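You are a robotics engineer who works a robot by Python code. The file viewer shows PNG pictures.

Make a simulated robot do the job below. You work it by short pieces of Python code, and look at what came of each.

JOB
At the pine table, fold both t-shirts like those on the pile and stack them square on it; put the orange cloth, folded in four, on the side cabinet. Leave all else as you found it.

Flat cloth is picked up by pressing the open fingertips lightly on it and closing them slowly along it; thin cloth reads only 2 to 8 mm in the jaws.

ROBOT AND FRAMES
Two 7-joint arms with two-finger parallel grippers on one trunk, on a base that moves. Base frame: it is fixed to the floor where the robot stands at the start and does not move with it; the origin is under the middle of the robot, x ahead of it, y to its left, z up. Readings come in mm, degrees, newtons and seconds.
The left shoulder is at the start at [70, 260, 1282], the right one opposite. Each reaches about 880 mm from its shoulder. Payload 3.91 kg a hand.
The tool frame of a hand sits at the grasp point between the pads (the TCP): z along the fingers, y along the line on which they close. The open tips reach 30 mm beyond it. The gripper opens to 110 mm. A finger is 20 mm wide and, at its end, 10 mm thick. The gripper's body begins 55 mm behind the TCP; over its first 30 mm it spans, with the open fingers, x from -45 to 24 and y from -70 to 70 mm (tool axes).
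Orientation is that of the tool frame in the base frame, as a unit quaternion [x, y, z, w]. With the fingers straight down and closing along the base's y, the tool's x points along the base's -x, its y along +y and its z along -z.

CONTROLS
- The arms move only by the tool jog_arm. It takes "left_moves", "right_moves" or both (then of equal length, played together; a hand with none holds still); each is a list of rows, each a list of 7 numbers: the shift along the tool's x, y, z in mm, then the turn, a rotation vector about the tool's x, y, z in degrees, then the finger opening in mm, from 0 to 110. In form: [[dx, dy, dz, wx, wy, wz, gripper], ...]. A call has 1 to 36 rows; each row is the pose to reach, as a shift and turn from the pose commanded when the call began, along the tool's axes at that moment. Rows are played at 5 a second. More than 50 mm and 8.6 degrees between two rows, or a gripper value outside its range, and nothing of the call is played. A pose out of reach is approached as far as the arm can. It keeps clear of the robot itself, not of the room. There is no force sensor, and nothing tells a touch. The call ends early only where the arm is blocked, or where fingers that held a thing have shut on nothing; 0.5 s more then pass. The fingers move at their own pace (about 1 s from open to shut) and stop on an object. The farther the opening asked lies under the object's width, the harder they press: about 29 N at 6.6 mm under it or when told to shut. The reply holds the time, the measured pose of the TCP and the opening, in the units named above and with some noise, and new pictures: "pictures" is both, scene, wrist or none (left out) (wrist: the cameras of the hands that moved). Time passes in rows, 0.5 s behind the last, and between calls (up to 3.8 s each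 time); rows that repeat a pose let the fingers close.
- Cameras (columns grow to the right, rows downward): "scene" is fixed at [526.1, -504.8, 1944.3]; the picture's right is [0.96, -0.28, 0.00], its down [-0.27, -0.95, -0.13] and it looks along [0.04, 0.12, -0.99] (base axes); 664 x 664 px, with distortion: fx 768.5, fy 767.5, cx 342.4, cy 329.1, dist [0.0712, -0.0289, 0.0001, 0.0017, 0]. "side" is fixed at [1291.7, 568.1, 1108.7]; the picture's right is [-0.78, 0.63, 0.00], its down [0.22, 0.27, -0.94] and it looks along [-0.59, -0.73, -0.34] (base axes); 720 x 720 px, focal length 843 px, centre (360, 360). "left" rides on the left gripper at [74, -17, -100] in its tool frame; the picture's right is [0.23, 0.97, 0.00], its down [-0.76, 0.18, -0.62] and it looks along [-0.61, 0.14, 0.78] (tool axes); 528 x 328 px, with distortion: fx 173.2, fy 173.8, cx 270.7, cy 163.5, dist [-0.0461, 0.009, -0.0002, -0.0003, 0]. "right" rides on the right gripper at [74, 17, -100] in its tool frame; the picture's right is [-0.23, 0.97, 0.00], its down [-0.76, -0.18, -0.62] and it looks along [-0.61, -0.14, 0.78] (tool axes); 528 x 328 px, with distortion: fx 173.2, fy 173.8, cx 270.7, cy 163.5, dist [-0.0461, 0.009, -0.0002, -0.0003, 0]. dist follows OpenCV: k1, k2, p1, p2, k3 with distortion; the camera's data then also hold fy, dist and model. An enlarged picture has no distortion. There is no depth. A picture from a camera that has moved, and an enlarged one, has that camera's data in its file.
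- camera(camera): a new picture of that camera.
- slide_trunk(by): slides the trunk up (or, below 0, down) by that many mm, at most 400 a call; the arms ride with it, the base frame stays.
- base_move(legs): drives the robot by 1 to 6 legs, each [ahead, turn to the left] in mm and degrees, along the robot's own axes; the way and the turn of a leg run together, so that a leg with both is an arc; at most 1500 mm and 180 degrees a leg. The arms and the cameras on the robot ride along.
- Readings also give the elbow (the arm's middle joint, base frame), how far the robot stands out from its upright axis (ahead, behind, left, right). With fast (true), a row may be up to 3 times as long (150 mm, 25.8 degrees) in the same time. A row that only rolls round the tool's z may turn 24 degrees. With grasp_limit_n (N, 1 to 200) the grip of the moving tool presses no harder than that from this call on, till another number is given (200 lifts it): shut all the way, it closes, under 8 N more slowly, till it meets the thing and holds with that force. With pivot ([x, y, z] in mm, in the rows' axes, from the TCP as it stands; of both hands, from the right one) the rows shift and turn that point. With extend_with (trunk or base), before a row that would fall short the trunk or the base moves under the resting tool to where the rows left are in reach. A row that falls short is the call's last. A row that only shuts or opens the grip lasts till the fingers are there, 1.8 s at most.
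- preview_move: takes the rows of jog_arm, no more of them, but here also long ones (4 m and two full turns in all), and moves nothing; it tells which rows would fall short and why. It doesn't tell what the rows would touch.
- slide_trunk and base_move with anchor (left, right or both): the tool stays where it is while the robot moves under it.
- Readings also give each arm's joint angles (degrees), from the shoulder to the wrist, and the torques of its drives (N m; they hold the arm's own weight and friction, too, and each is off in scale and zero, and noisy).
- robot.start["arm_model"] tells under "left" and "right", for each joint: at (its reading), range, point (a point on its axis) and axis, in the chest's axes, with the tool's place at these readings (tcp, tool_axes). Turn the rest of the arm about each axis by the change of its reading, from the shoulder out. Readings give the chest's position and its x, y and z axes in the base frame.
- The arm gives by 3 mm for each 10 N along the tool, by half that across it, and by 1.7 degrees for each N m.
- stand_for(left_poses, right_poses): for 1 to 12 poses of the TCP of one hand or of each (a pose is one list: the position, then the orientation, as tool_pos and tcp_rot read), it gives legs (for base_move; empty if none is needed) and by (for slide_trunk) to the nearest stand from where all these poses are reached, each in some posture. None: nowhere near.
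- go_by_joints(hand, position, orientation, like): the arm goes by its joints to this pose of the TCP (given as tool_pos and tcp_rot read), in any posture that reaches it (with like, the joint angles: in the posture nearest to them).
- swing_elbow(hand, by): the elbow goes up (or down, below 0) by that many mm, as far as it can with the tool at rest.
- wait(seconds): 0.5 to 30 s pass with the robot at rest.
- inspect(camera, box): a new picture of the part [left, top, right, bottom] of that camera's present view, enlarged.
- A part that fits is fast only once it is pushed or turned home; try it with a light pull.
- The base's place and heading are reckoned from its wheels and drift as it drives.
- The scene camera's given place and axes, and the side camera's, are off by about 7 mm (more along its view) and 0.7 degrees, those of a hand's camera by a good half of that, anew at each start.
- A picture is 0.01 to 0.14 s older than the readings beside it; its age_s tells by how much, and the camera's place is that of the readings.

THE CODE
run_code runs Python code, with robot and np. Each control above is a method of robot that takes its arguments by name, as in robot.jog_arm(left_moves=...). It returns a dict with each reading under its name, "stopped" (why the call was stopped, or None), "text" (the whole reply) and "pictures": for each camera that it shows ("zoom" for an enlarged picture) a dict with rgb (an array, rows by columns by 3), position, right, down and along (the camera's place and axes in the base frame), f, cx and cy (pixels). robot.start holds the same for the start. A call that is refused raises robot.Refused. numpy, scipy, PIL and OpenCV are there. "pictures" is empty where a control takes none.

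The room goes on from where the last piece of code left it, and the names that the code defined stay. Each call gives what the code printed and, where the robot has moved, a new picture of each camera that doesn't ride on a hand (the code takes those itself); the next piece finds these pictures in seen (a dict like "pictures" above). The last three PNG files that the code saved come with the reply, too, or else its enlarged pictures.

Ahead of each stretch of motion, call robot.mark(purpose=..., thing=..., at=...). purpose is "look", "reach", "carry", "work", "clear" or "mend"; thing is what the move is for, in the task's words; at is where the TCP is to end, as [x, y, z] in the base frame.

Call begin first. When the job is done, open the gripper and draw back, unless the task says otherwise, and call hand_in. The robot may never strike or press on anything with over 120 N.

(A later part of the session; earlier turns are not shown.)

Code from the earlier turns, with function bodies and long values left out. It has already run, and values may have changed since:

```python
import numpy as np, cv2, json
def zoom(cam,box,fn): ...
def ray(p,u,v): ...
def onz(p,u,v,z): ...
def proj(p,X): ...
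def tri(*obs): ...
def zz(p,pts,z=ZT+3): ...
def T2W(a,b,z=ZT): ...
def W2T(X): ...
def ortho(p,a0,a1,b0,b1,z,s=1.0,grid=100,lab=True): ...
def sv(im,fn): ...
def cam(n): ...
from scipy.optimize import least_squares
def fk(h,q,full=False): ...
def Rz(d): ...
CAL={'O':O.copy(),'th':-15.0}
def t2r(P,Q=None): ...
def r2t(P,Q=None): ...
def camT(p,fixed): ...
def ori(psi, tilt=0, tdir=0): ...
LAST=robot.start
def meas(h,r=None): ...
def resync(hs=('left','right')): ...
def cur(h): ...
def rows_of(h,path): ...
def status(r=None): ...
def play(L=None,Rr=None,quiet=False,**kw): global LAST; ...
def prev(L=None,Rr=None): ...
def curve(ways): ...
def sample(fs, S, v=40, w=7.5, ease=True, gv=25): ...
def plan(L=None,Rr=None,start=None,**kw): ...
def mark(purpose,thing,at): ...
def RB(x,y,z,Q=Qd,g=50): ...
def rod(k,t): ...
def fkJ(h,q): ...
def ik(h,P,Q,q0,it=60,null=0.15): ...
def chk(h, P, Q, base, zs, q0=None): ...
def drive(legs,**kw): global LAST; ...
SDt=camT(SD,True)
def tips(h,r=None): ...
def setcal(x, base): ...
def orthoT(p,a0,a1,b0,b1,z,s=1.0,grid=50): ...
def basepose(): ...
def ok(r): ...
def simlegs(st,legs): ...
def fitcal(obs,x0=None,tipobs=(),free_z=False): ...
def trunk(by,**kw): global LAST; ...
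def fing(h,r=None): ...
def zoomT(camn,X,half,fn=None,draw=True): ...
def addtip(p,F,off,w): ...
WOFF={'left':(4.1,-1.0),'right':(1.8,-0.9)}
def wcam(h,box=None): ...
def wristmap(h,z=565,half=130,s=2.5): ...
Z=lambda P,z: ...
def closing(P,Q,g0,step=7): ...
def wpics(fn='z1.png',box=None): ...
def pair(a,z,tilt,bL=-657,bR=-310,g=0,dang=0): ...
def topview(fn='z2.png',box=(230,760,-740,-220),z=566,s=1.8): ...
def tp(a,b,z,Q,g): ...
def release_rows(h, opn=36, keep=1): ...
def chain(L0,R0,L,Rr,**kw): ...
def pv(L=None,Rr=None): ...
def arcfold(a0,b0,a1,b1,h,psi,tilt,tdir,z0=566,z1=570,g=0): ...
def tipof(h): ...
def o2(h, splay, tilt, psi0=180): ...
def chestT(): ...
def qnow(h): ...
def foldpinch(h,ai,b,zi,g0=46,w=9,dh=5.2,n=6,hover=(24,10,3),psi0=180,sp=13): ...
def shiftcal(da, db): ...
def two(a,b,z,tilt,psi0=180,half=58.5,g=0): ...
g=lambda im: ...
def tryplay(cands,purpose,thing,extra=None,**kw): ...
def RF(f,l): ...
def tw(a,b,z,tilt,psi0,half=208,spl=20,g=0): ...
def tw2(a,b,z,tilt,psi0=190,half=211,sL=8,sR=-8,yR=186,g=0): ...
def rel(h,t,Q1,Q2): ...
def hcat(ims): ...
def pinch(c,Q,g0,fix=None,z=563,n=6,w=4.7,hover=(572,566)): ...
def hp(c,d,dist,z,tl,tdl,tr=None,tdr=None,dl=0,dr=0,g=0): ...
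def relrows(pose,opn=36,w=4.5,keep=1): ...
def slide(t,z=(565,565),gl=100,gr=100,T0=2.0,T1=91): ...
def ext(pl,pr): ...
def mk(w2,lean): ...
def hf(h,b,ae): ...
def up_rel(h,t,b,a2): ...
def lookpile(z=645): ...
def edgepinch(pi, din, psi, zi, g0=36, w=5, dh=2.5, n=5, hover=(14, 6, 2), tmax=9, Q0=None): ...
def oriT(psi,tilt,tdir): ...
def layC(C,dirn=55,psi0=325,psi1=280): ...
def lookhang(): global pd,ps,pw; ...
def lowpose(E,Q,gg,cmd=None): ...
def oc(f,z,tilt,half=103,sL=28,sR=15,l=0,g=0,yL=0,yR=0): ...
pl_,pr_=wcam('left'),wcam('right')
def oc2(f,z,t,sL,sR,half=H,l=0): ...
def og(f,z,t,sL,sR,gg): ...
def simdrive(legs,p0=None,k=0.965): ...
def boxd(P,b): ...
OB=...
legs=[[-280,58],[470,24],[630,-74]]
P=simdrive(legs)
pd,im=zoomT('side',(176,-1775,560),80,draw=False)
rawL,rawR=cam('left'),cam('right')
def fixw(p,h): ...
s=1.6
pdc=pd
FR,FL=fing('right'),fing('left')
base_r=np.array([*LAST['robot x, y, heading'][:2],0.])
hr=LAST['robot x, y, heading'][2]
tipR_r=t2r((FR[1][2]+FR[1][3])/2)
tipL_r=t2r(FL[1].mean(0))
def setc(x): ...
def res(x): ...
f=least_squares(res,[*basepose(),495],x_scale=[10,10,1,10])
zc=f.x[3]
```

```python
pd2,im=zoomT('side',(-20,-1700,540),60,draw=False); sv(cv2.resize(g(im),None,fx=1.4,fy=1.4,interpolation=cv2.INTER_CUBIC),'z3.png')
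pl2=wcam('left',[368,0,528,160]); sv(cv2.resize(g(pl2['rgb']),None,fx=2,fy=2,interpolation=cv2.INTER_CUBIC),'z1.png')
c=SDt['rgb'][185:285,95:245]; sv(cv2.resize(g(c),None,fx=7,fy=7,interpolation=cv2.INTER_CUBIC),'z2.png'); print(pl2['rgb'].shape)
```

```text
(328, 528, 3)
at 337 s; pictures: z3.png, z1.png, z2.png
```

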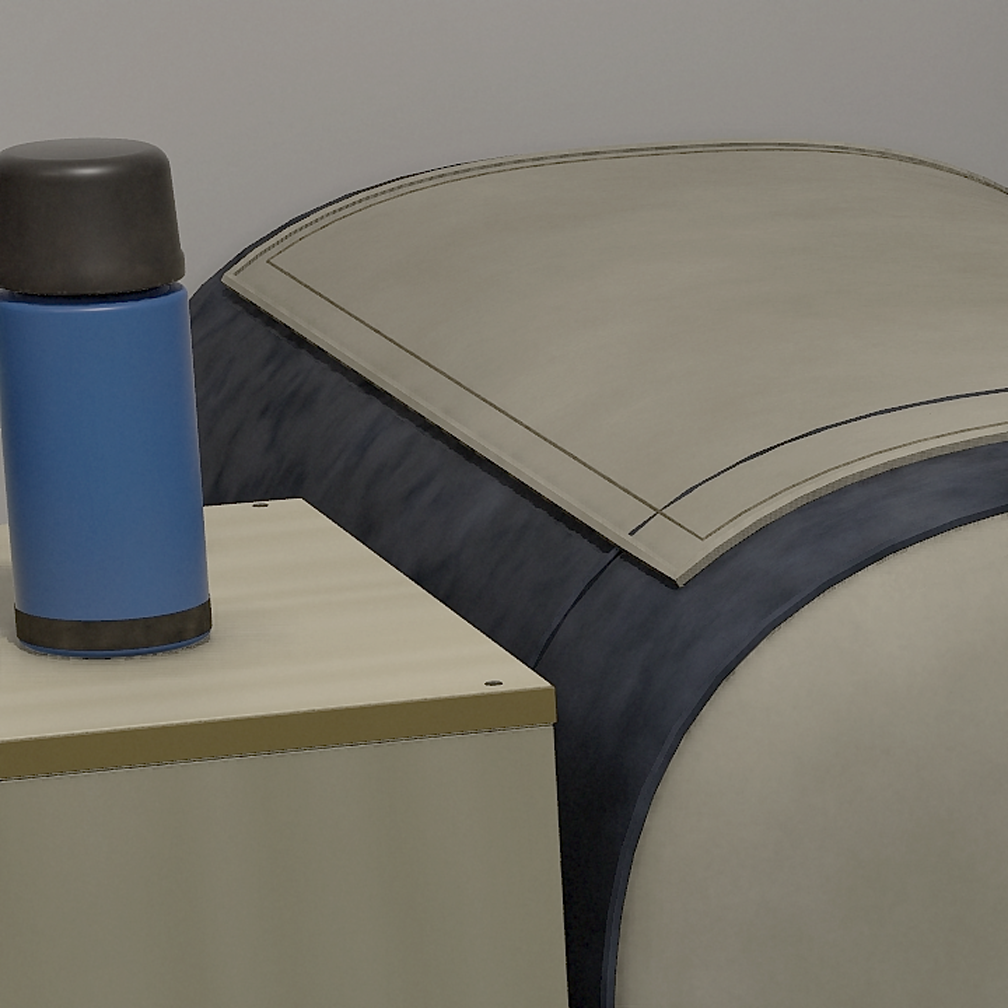

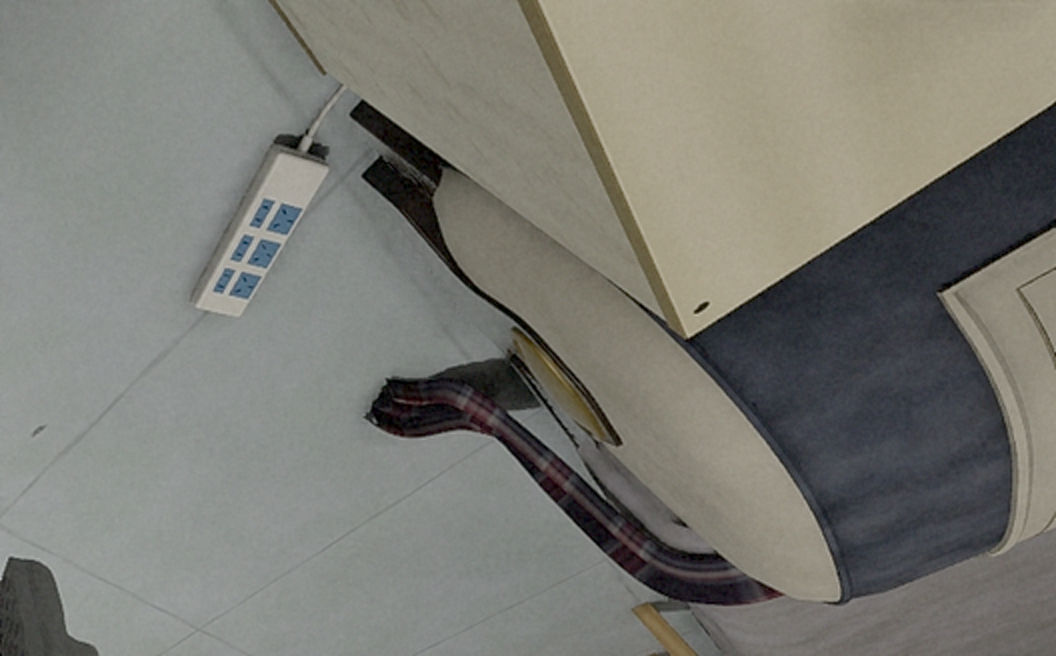

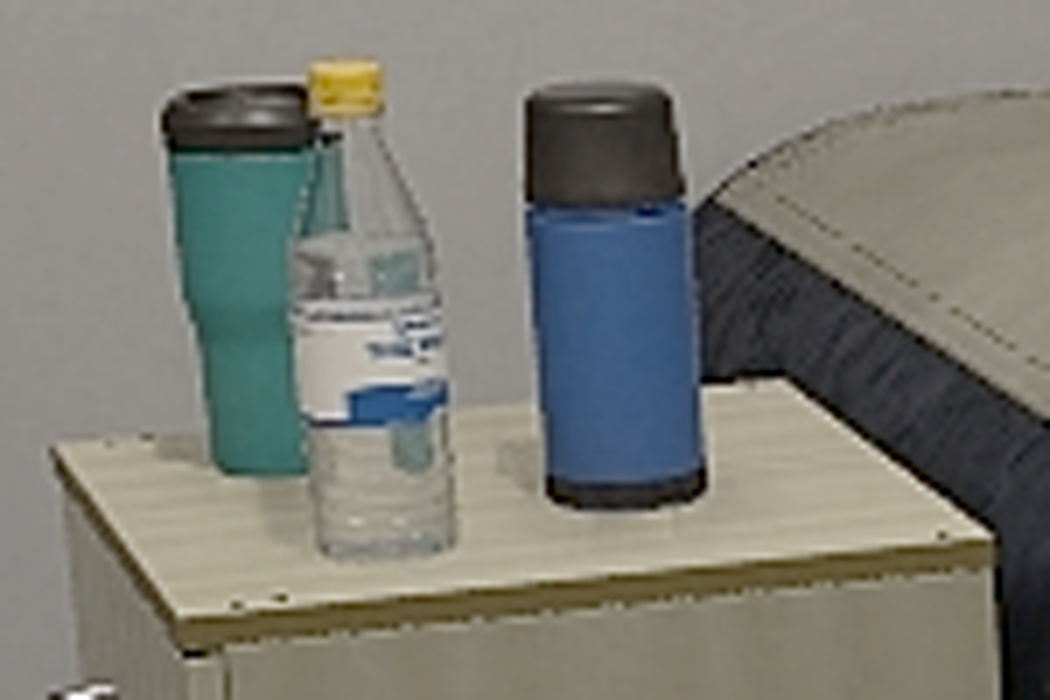

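```python
print('cover corner',tri((pd2,681/1.4,584/1.4),(pl2,940/2,294/2)),'NW',tri((pd2,555/1.4,687/1.4),(pl2,689/2,337/2)),'screw',tri((pd2,493/1.4,683/1.4),(pl2,701/2,307/2)))
f7=lambda u,v:(95+(u+.5)/7-.5,185+(v+.5)/7-.5)
for nm,uv in (('NE',(177,621)),('NW',(994,535)),('bottle front',(388,563)),('bottle L',(318,545)),('bottle R',(455,540)),('thermos front',(628,511)),('tumbler front',(272,476))): print(nm,onz(SDt,*f7(*uv),zc).round())
for nm,uv,b in (('bottle top',(345,62),-1705),('thermos top',(598,90),-1764)):
    o,d=ray(SDt,*f7(*uv)); print(nm,(o+d*(b-o[1])/d[1]).round())
print('strip',[onz(pl2,u/2,v/2,25).round() for u,v in ((193,300),(242,317),(327,167),(275,150))])
for uv in ((760,620),(690,730),(900,540)):
    o,d=ray(pd2,uv[0]/1.4,uv[1]/1.4); print((o+d*(-1560-o[1])/d[1]).round())
```

```text
cover corner (array([  -86.2, -1694.9,   508.3]), [2.4, 2.4]) NW (array([  -10.8, -1608.7,   493.5]), [1.9, 1.9]) screw (array([   10.6, -1616.8,   495. ]), [1.6, 1.6])
NE [  347. -1610.   491.]
NW [  -12. -1622.   491.]
bottle front [  246. -1678.   491.]
bottle L [  268. -1724.   491.]
bottle R [  211. -1709.   491.]
thermos front [  127. -1734.   491.]
tumbler front [  263. -1871.   491.]
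bottle top [  241. -1705.   705.]
thermos top [  121. -1764.   677.]
strip [array([  -76., -1388.,    25.]), array([ -150., -1409.,    25.]), array([  -82., -1559.,    25.]), array([  -18., -1535.,    25.])]
[  -75. -1560.   521.]
[  -47. -1560.   483.]
[ -130. -1560.   546.]
at 337 s; pictures: none, as the robot has not moved
```

```python
ZC=493; bC=-1655
def laycab(bC=bC,a0=150,zc=ZC,psi=270):
    return [tp(a0+da,bC,zc+dz,ori(psi,t,psi+90),0) for da,dz,t in ((8,135,14),(-6,104,17),(-36,74,20),(-66,42,21),(-88,13,20))]
for base in ((420,-1215,238),(400,-1240,245),(380,-1230,245),(430,-1270,235),(360,-1235,250)):
    for zs in (1166,1080,1000):
        print(base,zs,[tuple(int(round(v)) for v in chk('right',P,Q,base,zs)[1:3]) for P,Q,_ in laycab()])
```

```text
(420, -1215, 238) 1166 [(0, 9), (0, 14), (0, 15), (0, 11), (16, 8)]
(420, -1215, 238) 1080 [(0, 3), (0, 5), (0, 8), (0, 16), (0, 18)]
(420, -1215, 238) 1000 [(40, 0), (21, 0), (4, 0), (0, 4), (0, 6)]
(400, -1240, 245) 1166 [(0, 9), (0, 8), (0, 16), (0, 23), (0, 23)]
(400, -1240, 245) 1080 [(8, 0), (0, 2), (0, 6), (0, 8), (0, 15)]
(400, -1240, 245) 1000 [(69, 0), (48, 0), (31, 0), (11, 0), (0, 2)]
(380, -1230, 245) 1166 [(0, 7), (0, 9), (0, 16), (0, 22), (0, 21)]
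(380, -1230, 245) 1080 [(2, 0), (0, 4), (0, 7), (0, 6), (0, 15)]
(380, -1230, 245) 1000 [(62, 0), (41, 0), (24, 0), (5, 0), (0, 3)]
(430, -1270, 235) 1166 [(0, 6), (0, 9), (0, 16), (0, 18), (0, 15)]
(430, -1270, 235) 1080 [(5, 0), (0, 3), (0, 7), (0, 9), (0, 17)]
(430, -1270, 235) 1000 [(65, 0), (45, 0), (26, 0), (5, 0), (0, 4)]
(360, -1235, 250) 1166 [(0, 10), (0, 7), (0, 13), (0, 21), (0, 26)]
(360, -1235, 250) 1080 [(9, 0), (0, 2), (0, 5), (0, 10), (0, 9)]
(360, -1235, 250) 1000 [(71, 0), (50, 0), (34, 0), (14, 0), (0, 1)]
at 337 s; pictures: none, as the robot has not moved
```

```python
def endp(x):
    import io,contextlib
    with contextlib.redirect_stdout(io.StringIO()): P=simdrive([[x[0],x[1]],[x[0]*.75,x[2]]])
    return [P[-1,0]-420,P[-1,1]+1238,(P[-1,2]%360-239)*5]
f=least_squares(endp,[200,-14,50]); x=f.x; legs=[[round(x[0]),round(x[1],1)],[round(x[0]*.75),round(x[2],1)]]; print(legs)
P=simdrive(legs); print({k:round(float(boxd(P,b).min()-280)) for k,b in OB.items()})
mark('carry','orange cloth',(62,-1655,535)); r=drive(legs); status()
rawL,rawR=cam('left'),cam('right')
sv(cv2.resize(np.vstack([g(rawL['rgb']),g(rawR['rgb'])]),None,fx=2.2,fy=2.2,interpolation=cv2.INTER_CUBIC),'z1.png')
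pdc,im=zoomT('side',(176,-1700,600),85); sv(cv2.resize(g(im),None,fx=1.6,fy=1.6,interpolation=cv2.INTER_CUBIC),'z3.png')
```

```text
[[209, np.float64(-19.5)], [157, np.float64(56.8)]]
  leg 209 -19.5 -> 548 -1159 -175.9
  leg 157 56.8 -> 420 -1238 -121.0
{'SE leg': 138, 'NE leg': 753, 'SW leg': 345, 'cab': 78, 'strip': 179, 'fridge': 622}
base [  427. -1237.    -5.] -120.63847422723941 stands [530.0, 280.0, 550.0, 330.0] None
left tcp [  366.7 -1668.3   758.8] err [0. 0. 0.] ang 0.0 w 35.9 q [75, 39, -107, 124, -54, -31, 73] elb [  644. -1798.  1075.]
right tcp [  162.  -1582.5   744.5] err [0. 0. 0.] ang 0.0 w 6.6 q [84, 4, -115, 99, -66, -10, 6] elb [  -26. -1490.  1111.]
t 341.6 chest [  423. -1237.  1166.] stopped None
at 343 s; pictures: scene, side, z1.png, z3.png
```

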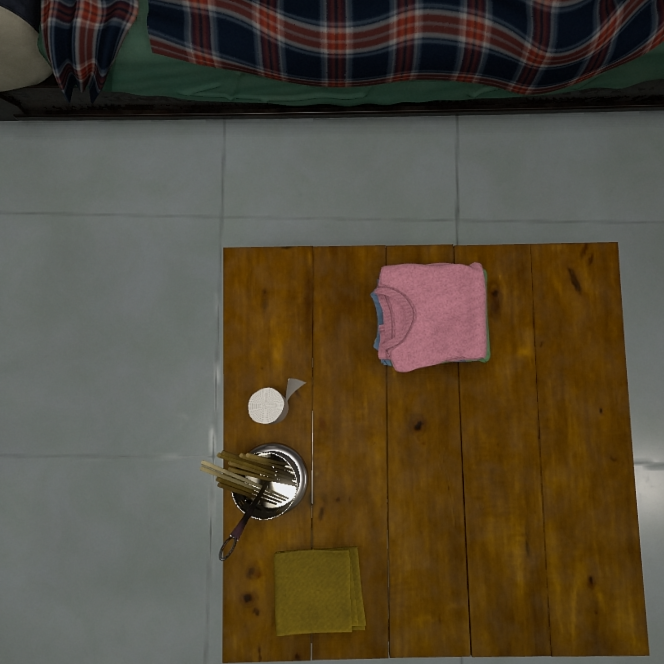

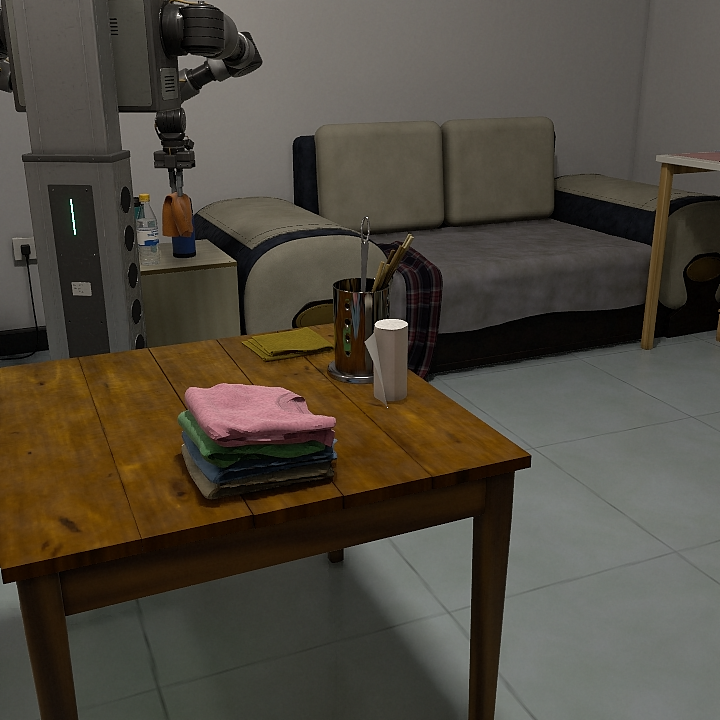

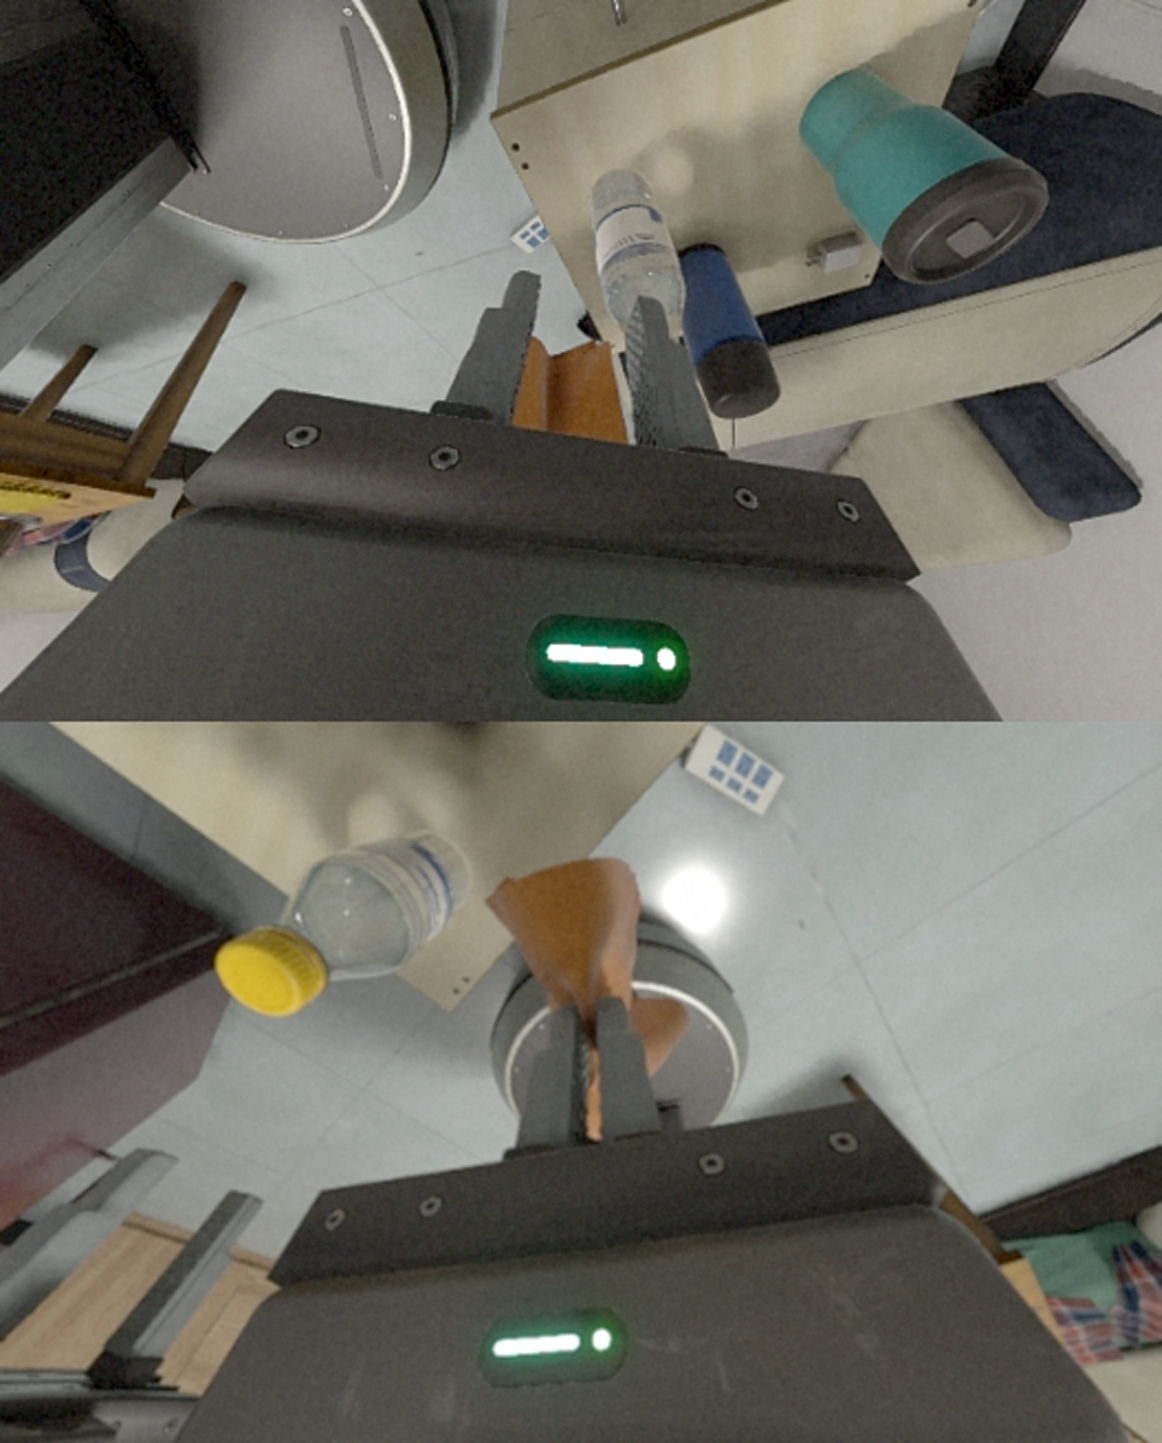

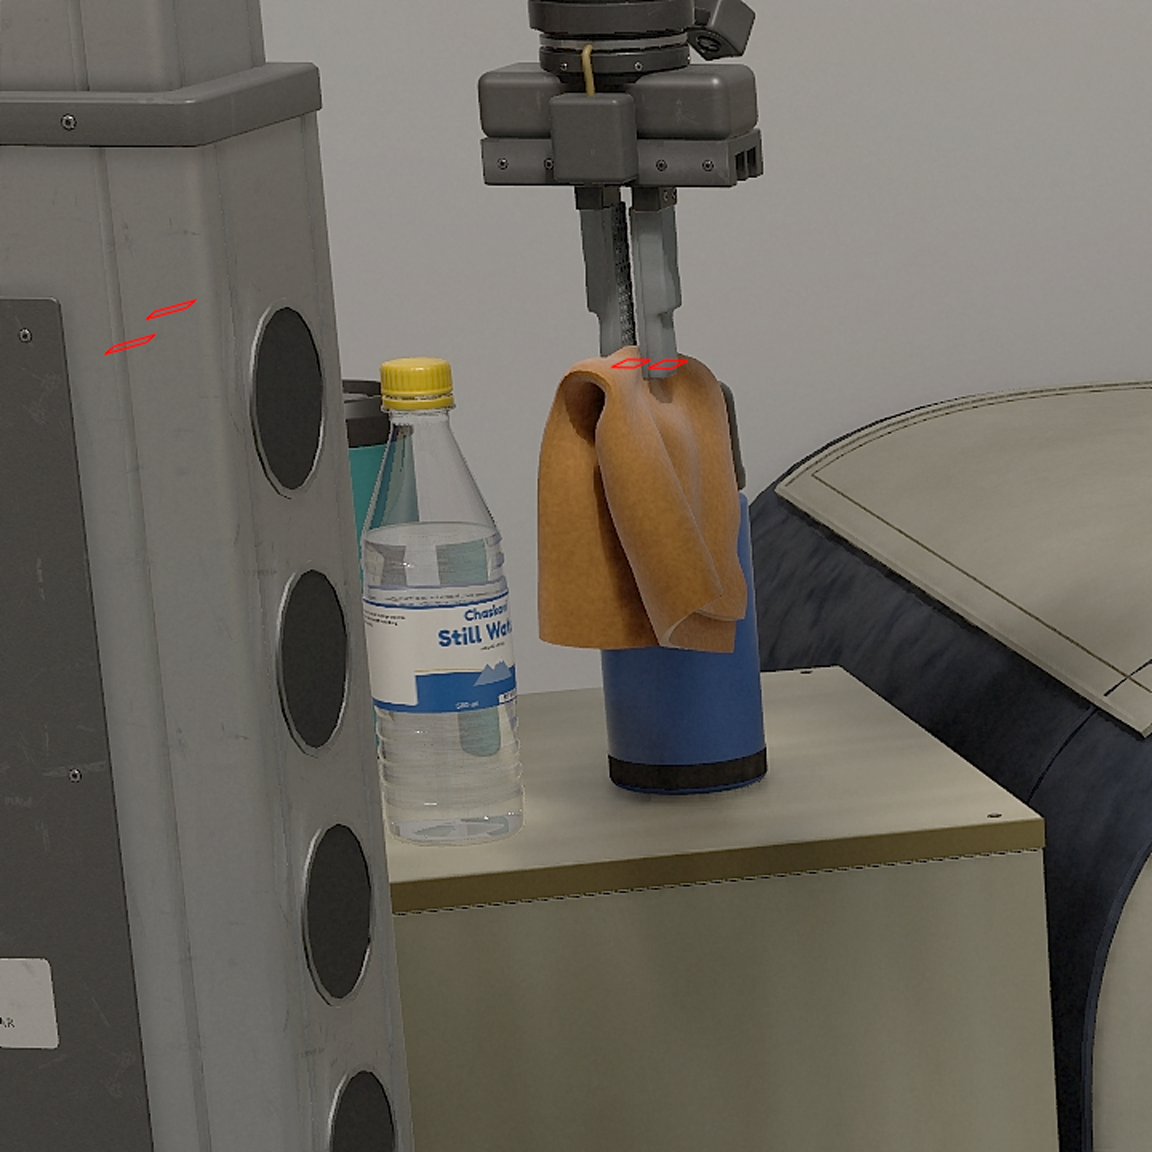

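```python
base_r=np.array([*LAST['robot x, y, heading'][:2],0.]); hr=LAST['robot x, y, heading'][2]
FR=fing('right'); print([(proj(pdc,F)*1.6).round().tolist() for F in FR])
tipR_r=t2r(FR[1].mean(0))
So=np.array(SDt['position'])
cor={'NE':[346,-1609,491.3],'NW':[-10,-1611,491.3],'SW':[-7,-1978,491.3],'SE':[348,-1972,491.3]}
def cz(k,z): X=np.array(cor[k],float); return So+(X-So)*(z-So[2])/(X[2]-So[2])
def res(x):
    setc(x); z=x[3]; L,Rr=fixw(rawL,'left'),fixw(rawR,'right')
    out=list(proj(L,cz('NE',z))[0]-np.array([493,119])/2.2)+list(proj(L,cz('SW',z))[0]-np.array([872,284])/2.2)+list(proj(Rr,cz('NE',z))[0]-np.array([448,289])/2.2)
    out+=[(onz(Rr,715/2.2,3/2.2,z)[1]-cz('NE',z)[1])*.4,(onz(Rr,48/2.2,3/2.2,z)[0]-cz('NE',z)[0])*.3]
    out+=list((proj(pdc,r2t(tipR_r))[0]-np.array([660,374])/1.6)*.3)
    return out
f=least_squares(res,[*basepose(),493],x_scale=[10,10,1,10]); setc(f.x); print(f.x.round(1),np.round(f.fun,1)); zc=f.x[3]
print({k:cz(k,zc).round() for k in cor}); print('thermos',[onz(pdc,u/1.6,v/1.6,zc).round() for u,v in ((690,796),(610,783),(767,774))],'bottle',[onz(pdc,u/1.6,v/1.6,zc).round() for u,v in ((458,843),(523,822))])
L,Rr=fixw(rawL,'left'),fixw(rawR,'right')
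sv(np.hstack([orthoT(p,-60,400,-2000,-1540,zc,1.6,50) for p in (L,Rr)]),'z2.png'); status()
```

```text
[[[633.0, 367.0], [649.0, 359.0], [627.0, 359.0], [611.0, 366.0]], [[648.0, 367.0], [664.0, 360.0], [686.0, 360.0], [670.0, 368.0]]]
[  430.9 -1209.6  -120.4   497.8] [ 0.8  0.9 -2.6 -1.8  0.4  1.3  2.3  1.2  1.4 -0.1]
{'NE': array([  349., -1583.,   498.]), 'NW': array([   -3., -1584.,   498.]), 'SW': array([    0., -1948.,   498.]), 'SE': array([  351., -1942.,   498.])}
thermos [array([  134., -1693.,   498.]), array([  163., -1734.,   498.]), array([   91., -1723.,   498.])] bottle [array([  250., -1645.,   498.]), array([  215., -1673.,   498.])]
left tcp [  372.7 -1641.1   758.8] err [0. 0. 0.] ang 0.0 w 35.9 q [75, 39, -107, 124, -54, -31, 73] elb [  650. -1769.  1075.]
right tcp [  167.5 -1556.3   744.5] err [0. 0. 0.] ang 0.0 w 6.6 q [84, 4, -115, 99, -66, -10, 6] elb [  -21. -1464.  1111.]
t 341.6 chest [  427. -1209.  1166.] stopped None
at 343 s; pictures: z2.png
```

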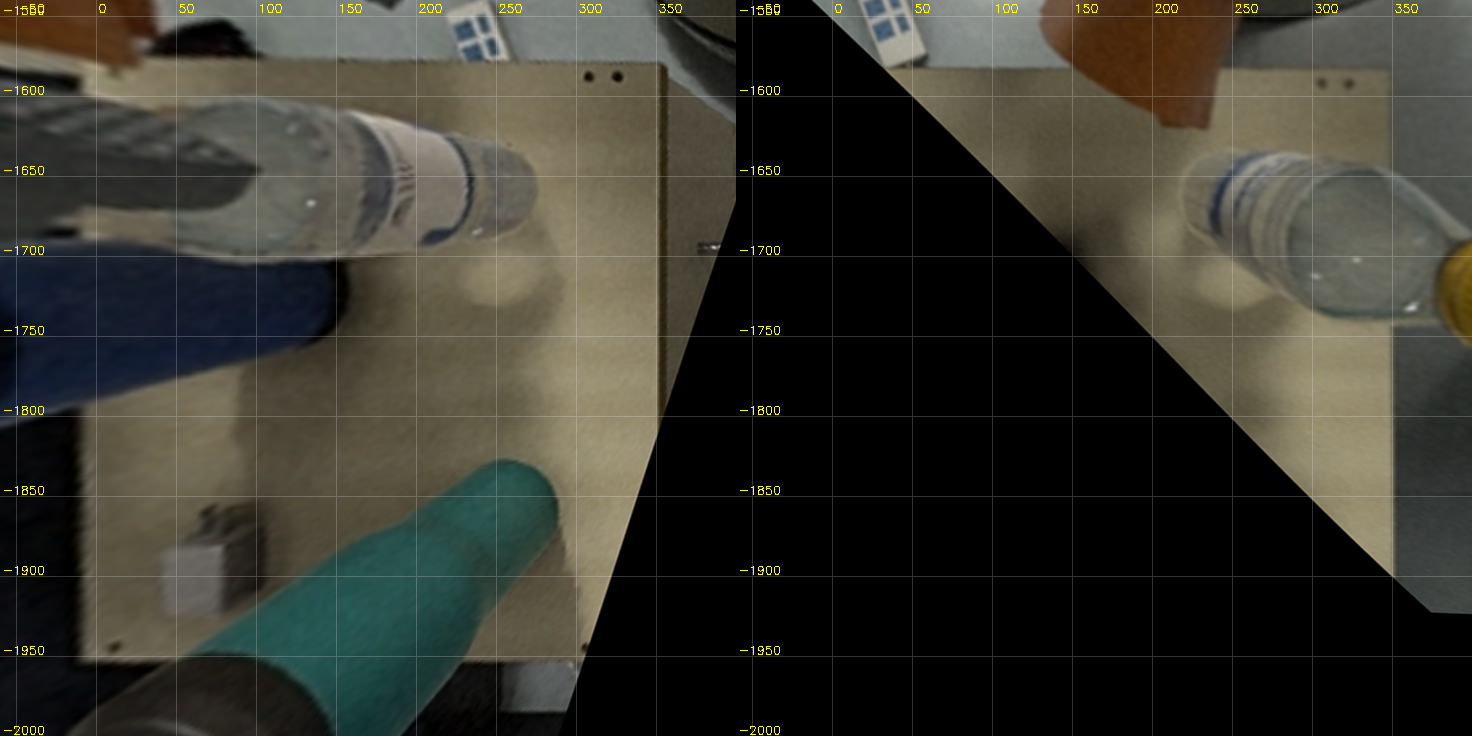

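```python
ZC=499; TH_=17.; e1=np.array([np.cos(np.radians(TH_)),np.sin(np.radians(TH_))]); e2=np.array([-e1[1],e1[0]])
Tr=np.array([122,-1626.])+6*e1
def lp(s,dz,t,gg=0,n=0): return tp(*(Tr-s*e1+n*e2),ZC+dz,ori(270+TH_,t,TH_),gg)
LAY=[lp(14,106,15),lp(41,77,17),lp(71,44,18),lp(99,14,18)]
for zs in (1166,1120,1080,1040):
    print(zs,[tuple(int(round(v)) for v in chk('right',P,Q,basepose(),zs)[1:3]) for P,Q,_ in [lp(2,135,12)]+LAY+[lp(120,20,18)]])
APP=[tp(140,-1575,695,ori(370,3,20),0),tp(128,-1603,665,ori(320,8,17),0),lp(4,135,12)]
_,pr=plan(None,APP,v=30,w=7.5); _,r2=chain(None,pr,None,LAY+[lp(118,20,18)],v=20)
print(len(pr),pv(None,r2))
```

```text
1166 [(0, 9), (0, 14), (0, 18), (1, 10), (28, 8), (33, 8)]
1120 [(0, 4), (0, 8), (0, 14), (0, 18), (4, 9), (10, 8)]
1080 [(13, 0), (0, 1), (0, 3), (0, 18), (0, 18), (0, 17)]
1040 [(43, 0), (23, 0), (0, 0), (0, 5), (0, 18), (0, 17)]
19 right hand would fall short: row 26, 27, 28, 29, 30 (row 26: joint 3 at its end (1 is at the shoulder); short by 20.0 mm and 0.0 degrees; the last pose is in reach with the trunk moved by -200.0 mm)
at 343 s; pictures: scene, side
```

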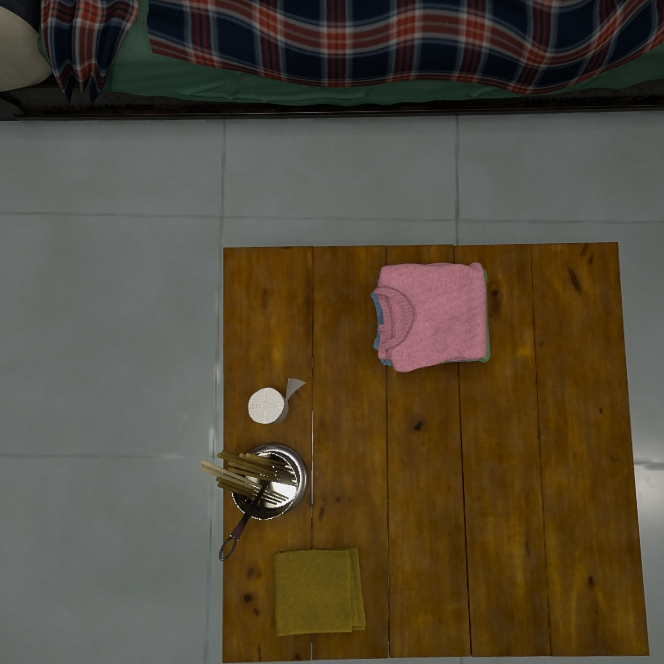

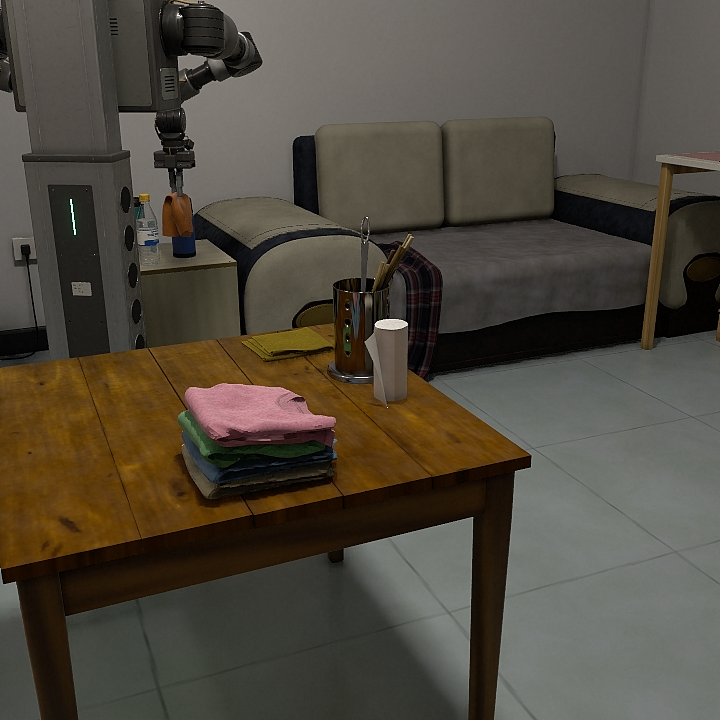

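```python
hb=np.radians(basepose()[2]); fwd=np.array([np.cos(hb),np.sin(hb),0])
def sh(ws,df,dz): return [(P-fwd*df+[0,0,dz],Q,gg) for P,Q,gg in ws]
def test(df,dz,t0=12,t1=18):
    LAY=[lp(14,106,t0+2),lp(41,77,(t0+t1)/2+1),lp(71,44,t1),lp(99,14,t1)]
    c=tipof('right')+fwd*df-[0,0,dz]; e=lp(4,135,t0); et=e[0]+30*e[1][:,2]
    APP=[tp(*(c+(et-c)*.4+[-8,6,0]),ori(368,t0*.3,20),0),tp(*(c+(et-c)*.75+[-4,3,0]),ori(320,t0*.7,17),0),e]
    _,pr=plan(None,sh(APP,df,dz),v=30,w=7.5); _,r2=chain(None,pr,None,sh(LAY+[lp(118,20,t1),lp(125,70,t1-6)],df,dz),v=20)
    return pv(None,r2)[:130]
for df,dz in ((0,80),(0,110),(40,0),(40,50),(40,80),(55,0),(55,60)):
    print(df,dz,test(df,dz),'|',test(df,dz,6,12))
```

```text
0 80 right hand would fall short: row 28, 29 (row 28: joint 3 at its end (1 is at the shoulder); short by 8.0 mm and 0.0 degrees; anoth | every row is in reach
0 110 every row is in reach | every row is in reach
40 0 right hand would fall short: row 27, 28, 29 (row 27: joint 3 at its end (1 is at the shoulder); short by 5.0 mm and 0.0 degrees; a | right hand would fall short: row 28, 29 (row 28: joint 3 at its end (1 is at the shoulder); short by 4.0 mm and 0.0 degrees; anoth
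40 50 every row is in reach | every row is in reach
40 80 every row is in reach | every row is in reach
55 0 right hand would fall short: row 28, 29 (row 28: joint 3 at its end (1 is at the shoulder); short by 6.0 mm and 0.0 degrees; anoth | every row is in reach
55 60 every row is in reach | every row is in reach
at 343 s; pictures: scene, side
```

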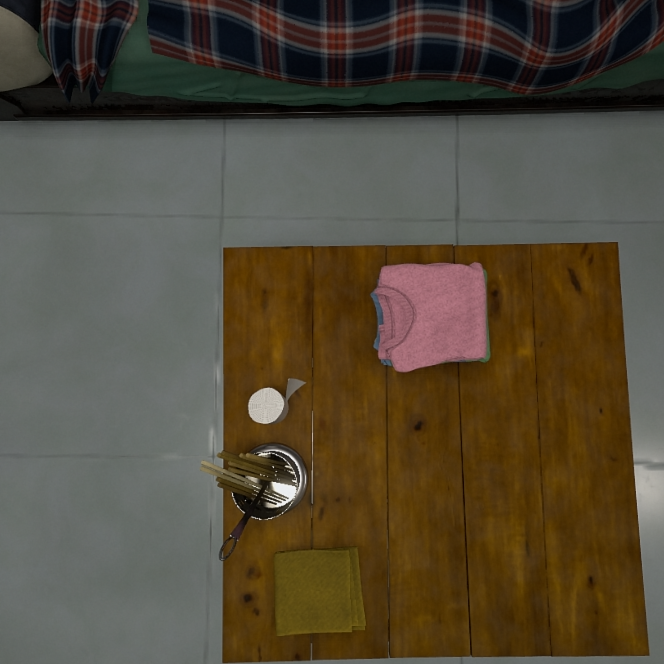

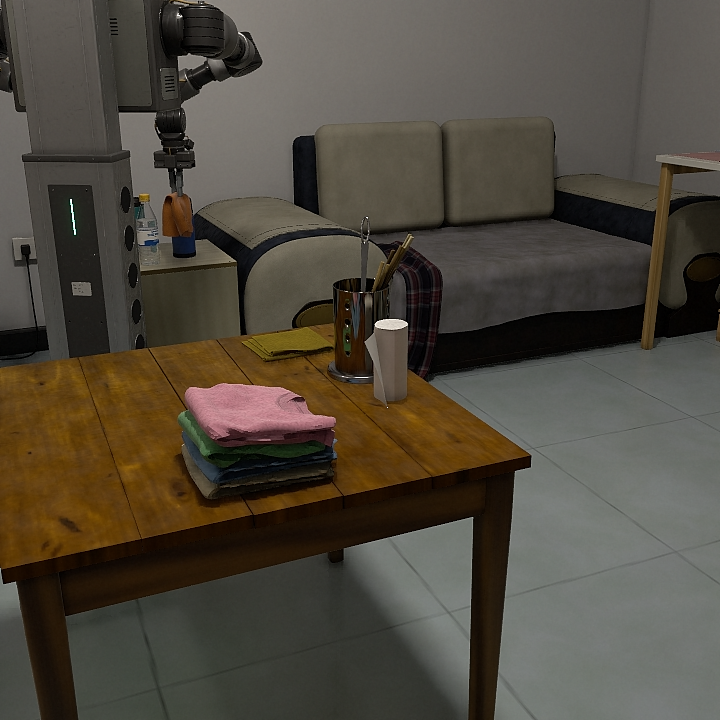

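```python
mark('carry','orange cloth',lp(99,14,14)[0]); trunk(-88); status()
def mkapp(t0,t1):
    c=tipof('right'); e=lp(6,133,t0); et=e[0]+30*e[1][:,2]
    APP=[tp(*(c+(et-c)*.4+[-8,6,1]),ori(368,t0*.3,20),0),tp(*(c+(et-c)*.75+[-4,3,1]),ori(320,t0*.7,17),0),e]
    LAY=[lp(14,106,t0+2),lp(41,77,(t0+t1)/2+1),lp(71,44,t1),lp(99,14,t1)]
    return plan(None,APP,v=30,w=7.5)[1],LAY
for t0,t1 in ((10,16),(8,14),(6,12)):
    pr,LAY=mkapp(t0,t1); t=pv(None,chain(None,pr,None,LAY+[lp(118,20,t1),lp(125,70,t1-6)],v=20)[1]); print(t0,t1,t[:150])
    if 'every row' in t: play(None,pr); break
def lookcab():
    global pdc,pl_,pr_
    pdc,im=zoomT('side',(90,-1640,560),62,draw=False); sv(cv2.resize(g(im),None,fx=1.4,fy=1.4,interpolation=cv2.INTER_CUBIC),'z3.png')
    pl_,pr_=wcam('left'),wcam('right'); sv(cv2.resize(np.vstack([g(pl_['rgb']),g(pr_['rgb'])]),None,fx=2,fy=2,interpolation=cv2.INTER_CUBIC),'z1.png')
    im=orthoT(pr_,-60,300,-1800,-1520,ZC+6,2.6,50)
    for F in fing('right'): cv2.polylines(im,[np.round(np.c_[(F[:,0]+60)*2.6,(-1520-F[:,1])*2.6]*8).astype(np.int32)],True,(255,0,0),1,cv2.LINE_AA,3)
    sv(g(im),'z2.png')
lookcab()
```

```text
left tcp [  373.5 -1641.    671.2] err [0. 0. 0.] ang 0.0 w 35.9 q [75, 39, -107, 124, -54, -31, 72] elb [  651. -1768.   988.]
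right tcp [  167.8 -1556.1   656.9] err [0. 0. 0.] ang 0.0 w 6.6 q [84, 4, -115, 99, -66, -10, 6] elb [  -21. -1463.  1023.]
t 344.2 chest [  427. -1209.  1080.] stopped None
10 16 every row is in reach
left tcp [  373.  -1641.4   670.6] err [-0.5 -0.4 -0.6] ang 0.2 w 35.9 q [75, 39, -107, 124, -54, -31, 73] elb [  650. -1768.   987.]
right tcp [  117.1 -1627.6   660.5] err [ 0.1 -0.1 -1. ] ang 0.2 w 6.2 q [78, 8, -102, 74, -70, 2, 109] elb [  -38. -1446.   993.]
t 348.4 chest [  427. -1210.  1078.] stopped None
at 349 s; pictures: scene, side, z3.png, z1.png, z2.png
```

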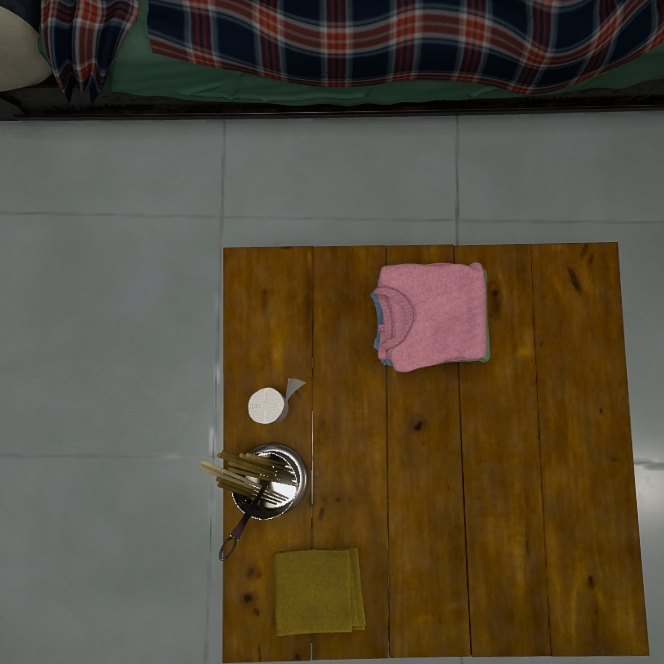

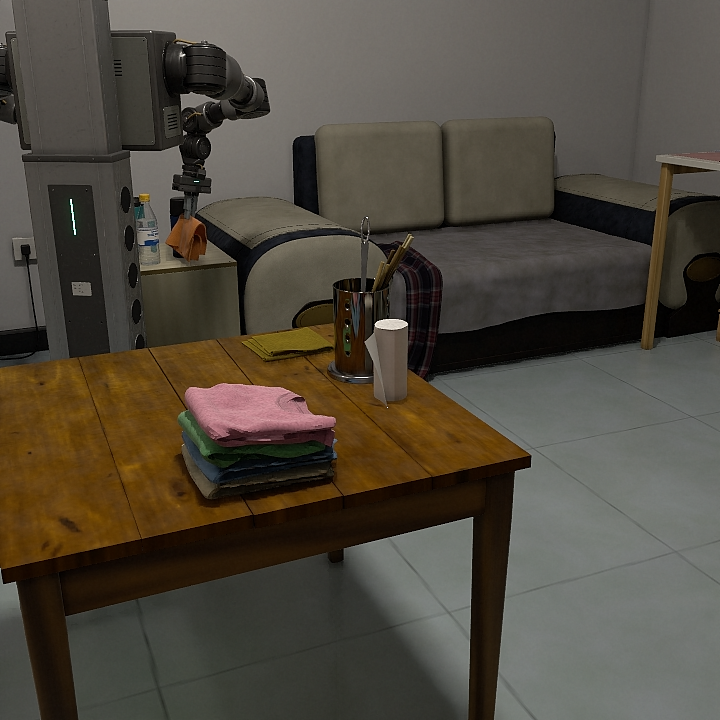

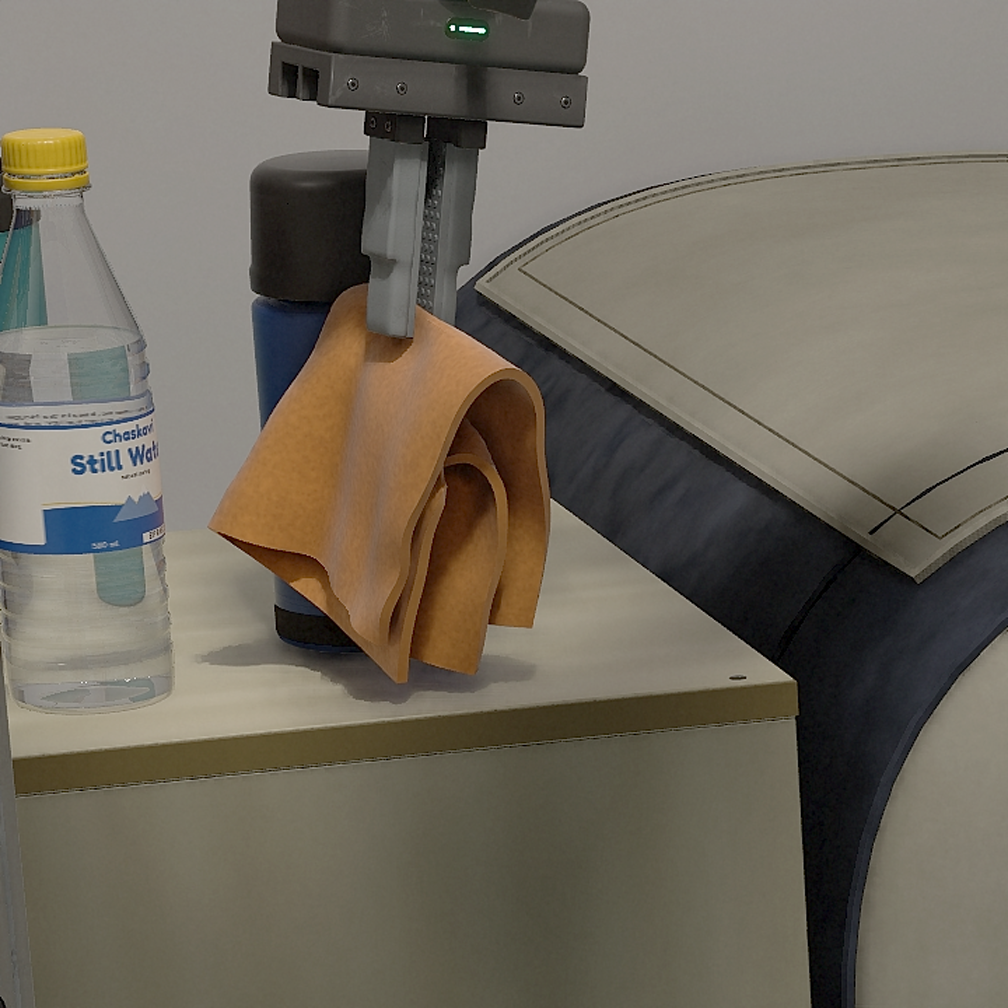

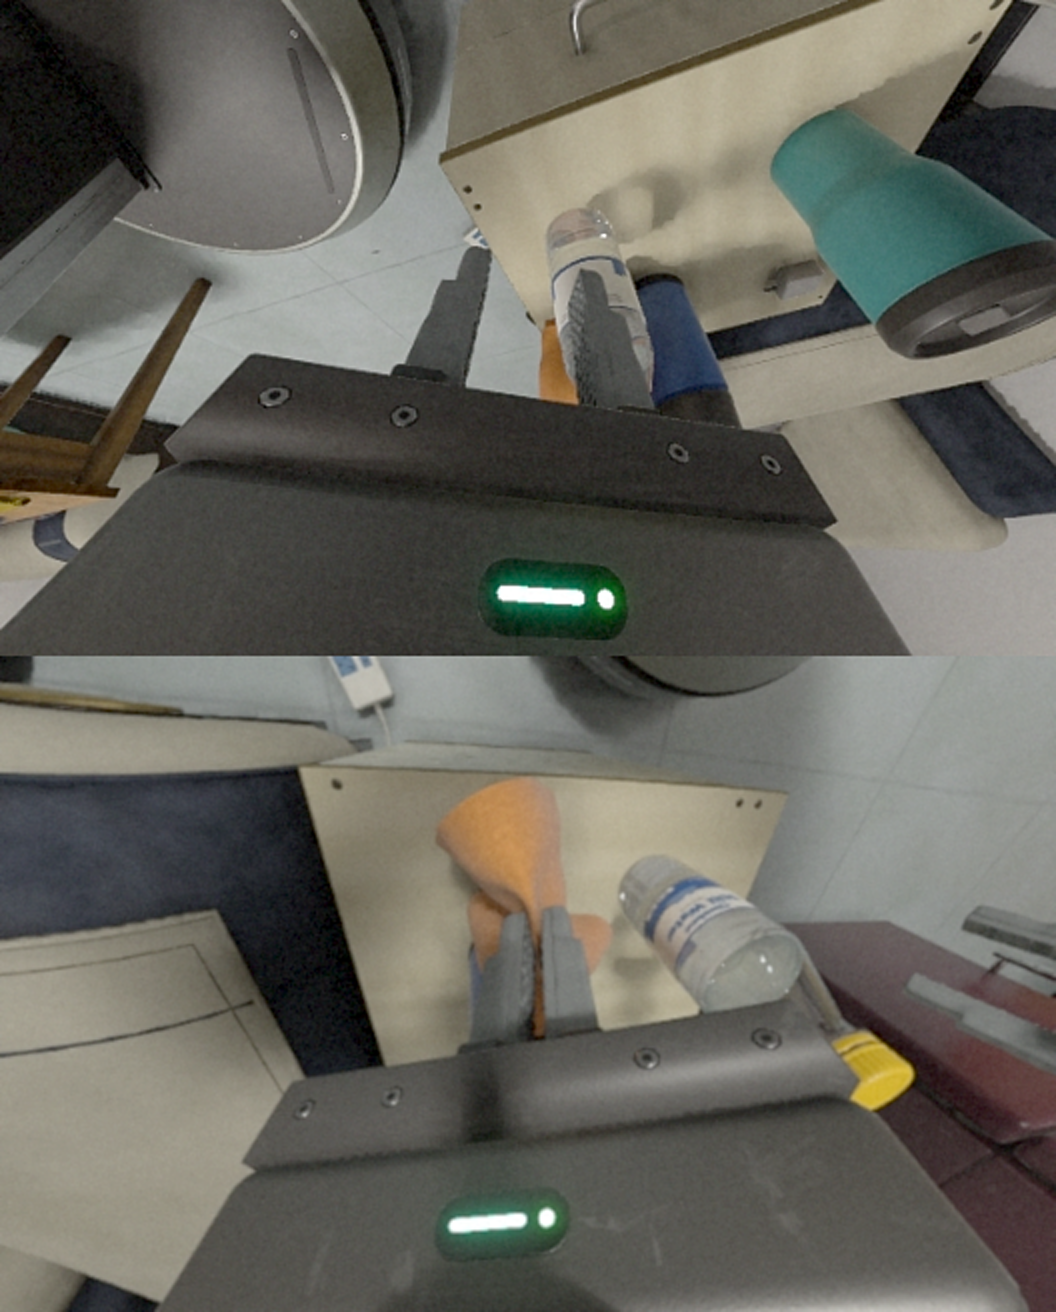

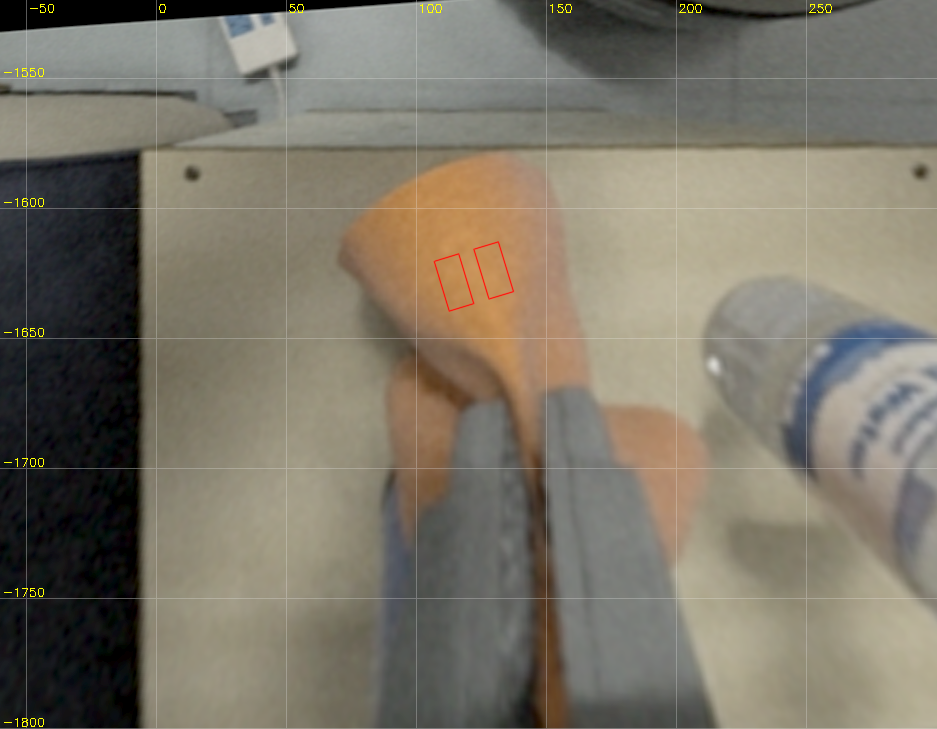

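```python
Tr=Tr+[0,2]
LAY=[lp(18,107,12),lp(44,78,14),lp(73,45,16),lp(99,15,16)]
r=tryplay([(None,plan(None,LAY,v=17)[1])],'carry','orange cloth')
lookcab()
```

```text
0 11 every row is in reach
left tcp [  373.2 -1641.3   670.7] err [-0.3 -0.3 -0.5] ang 0.1 w 35.9 q [75, 39, -107, 124, -54, -31, 73] elb [  650. -1768.   987.]
right tcp [   25.4 -1654.3   543.1] err [ 0.3 -0.7  0.3] ang 0.4 w 6.2 q [67, -8, -140, 17, -48, 48, 91] elb [   63. -1462.   908.]
t 352.3 chest [  428. -1210.  1078.] stopped None
at 352 s; pictures: scene, side, z3.png, z1.png, z2.png
```

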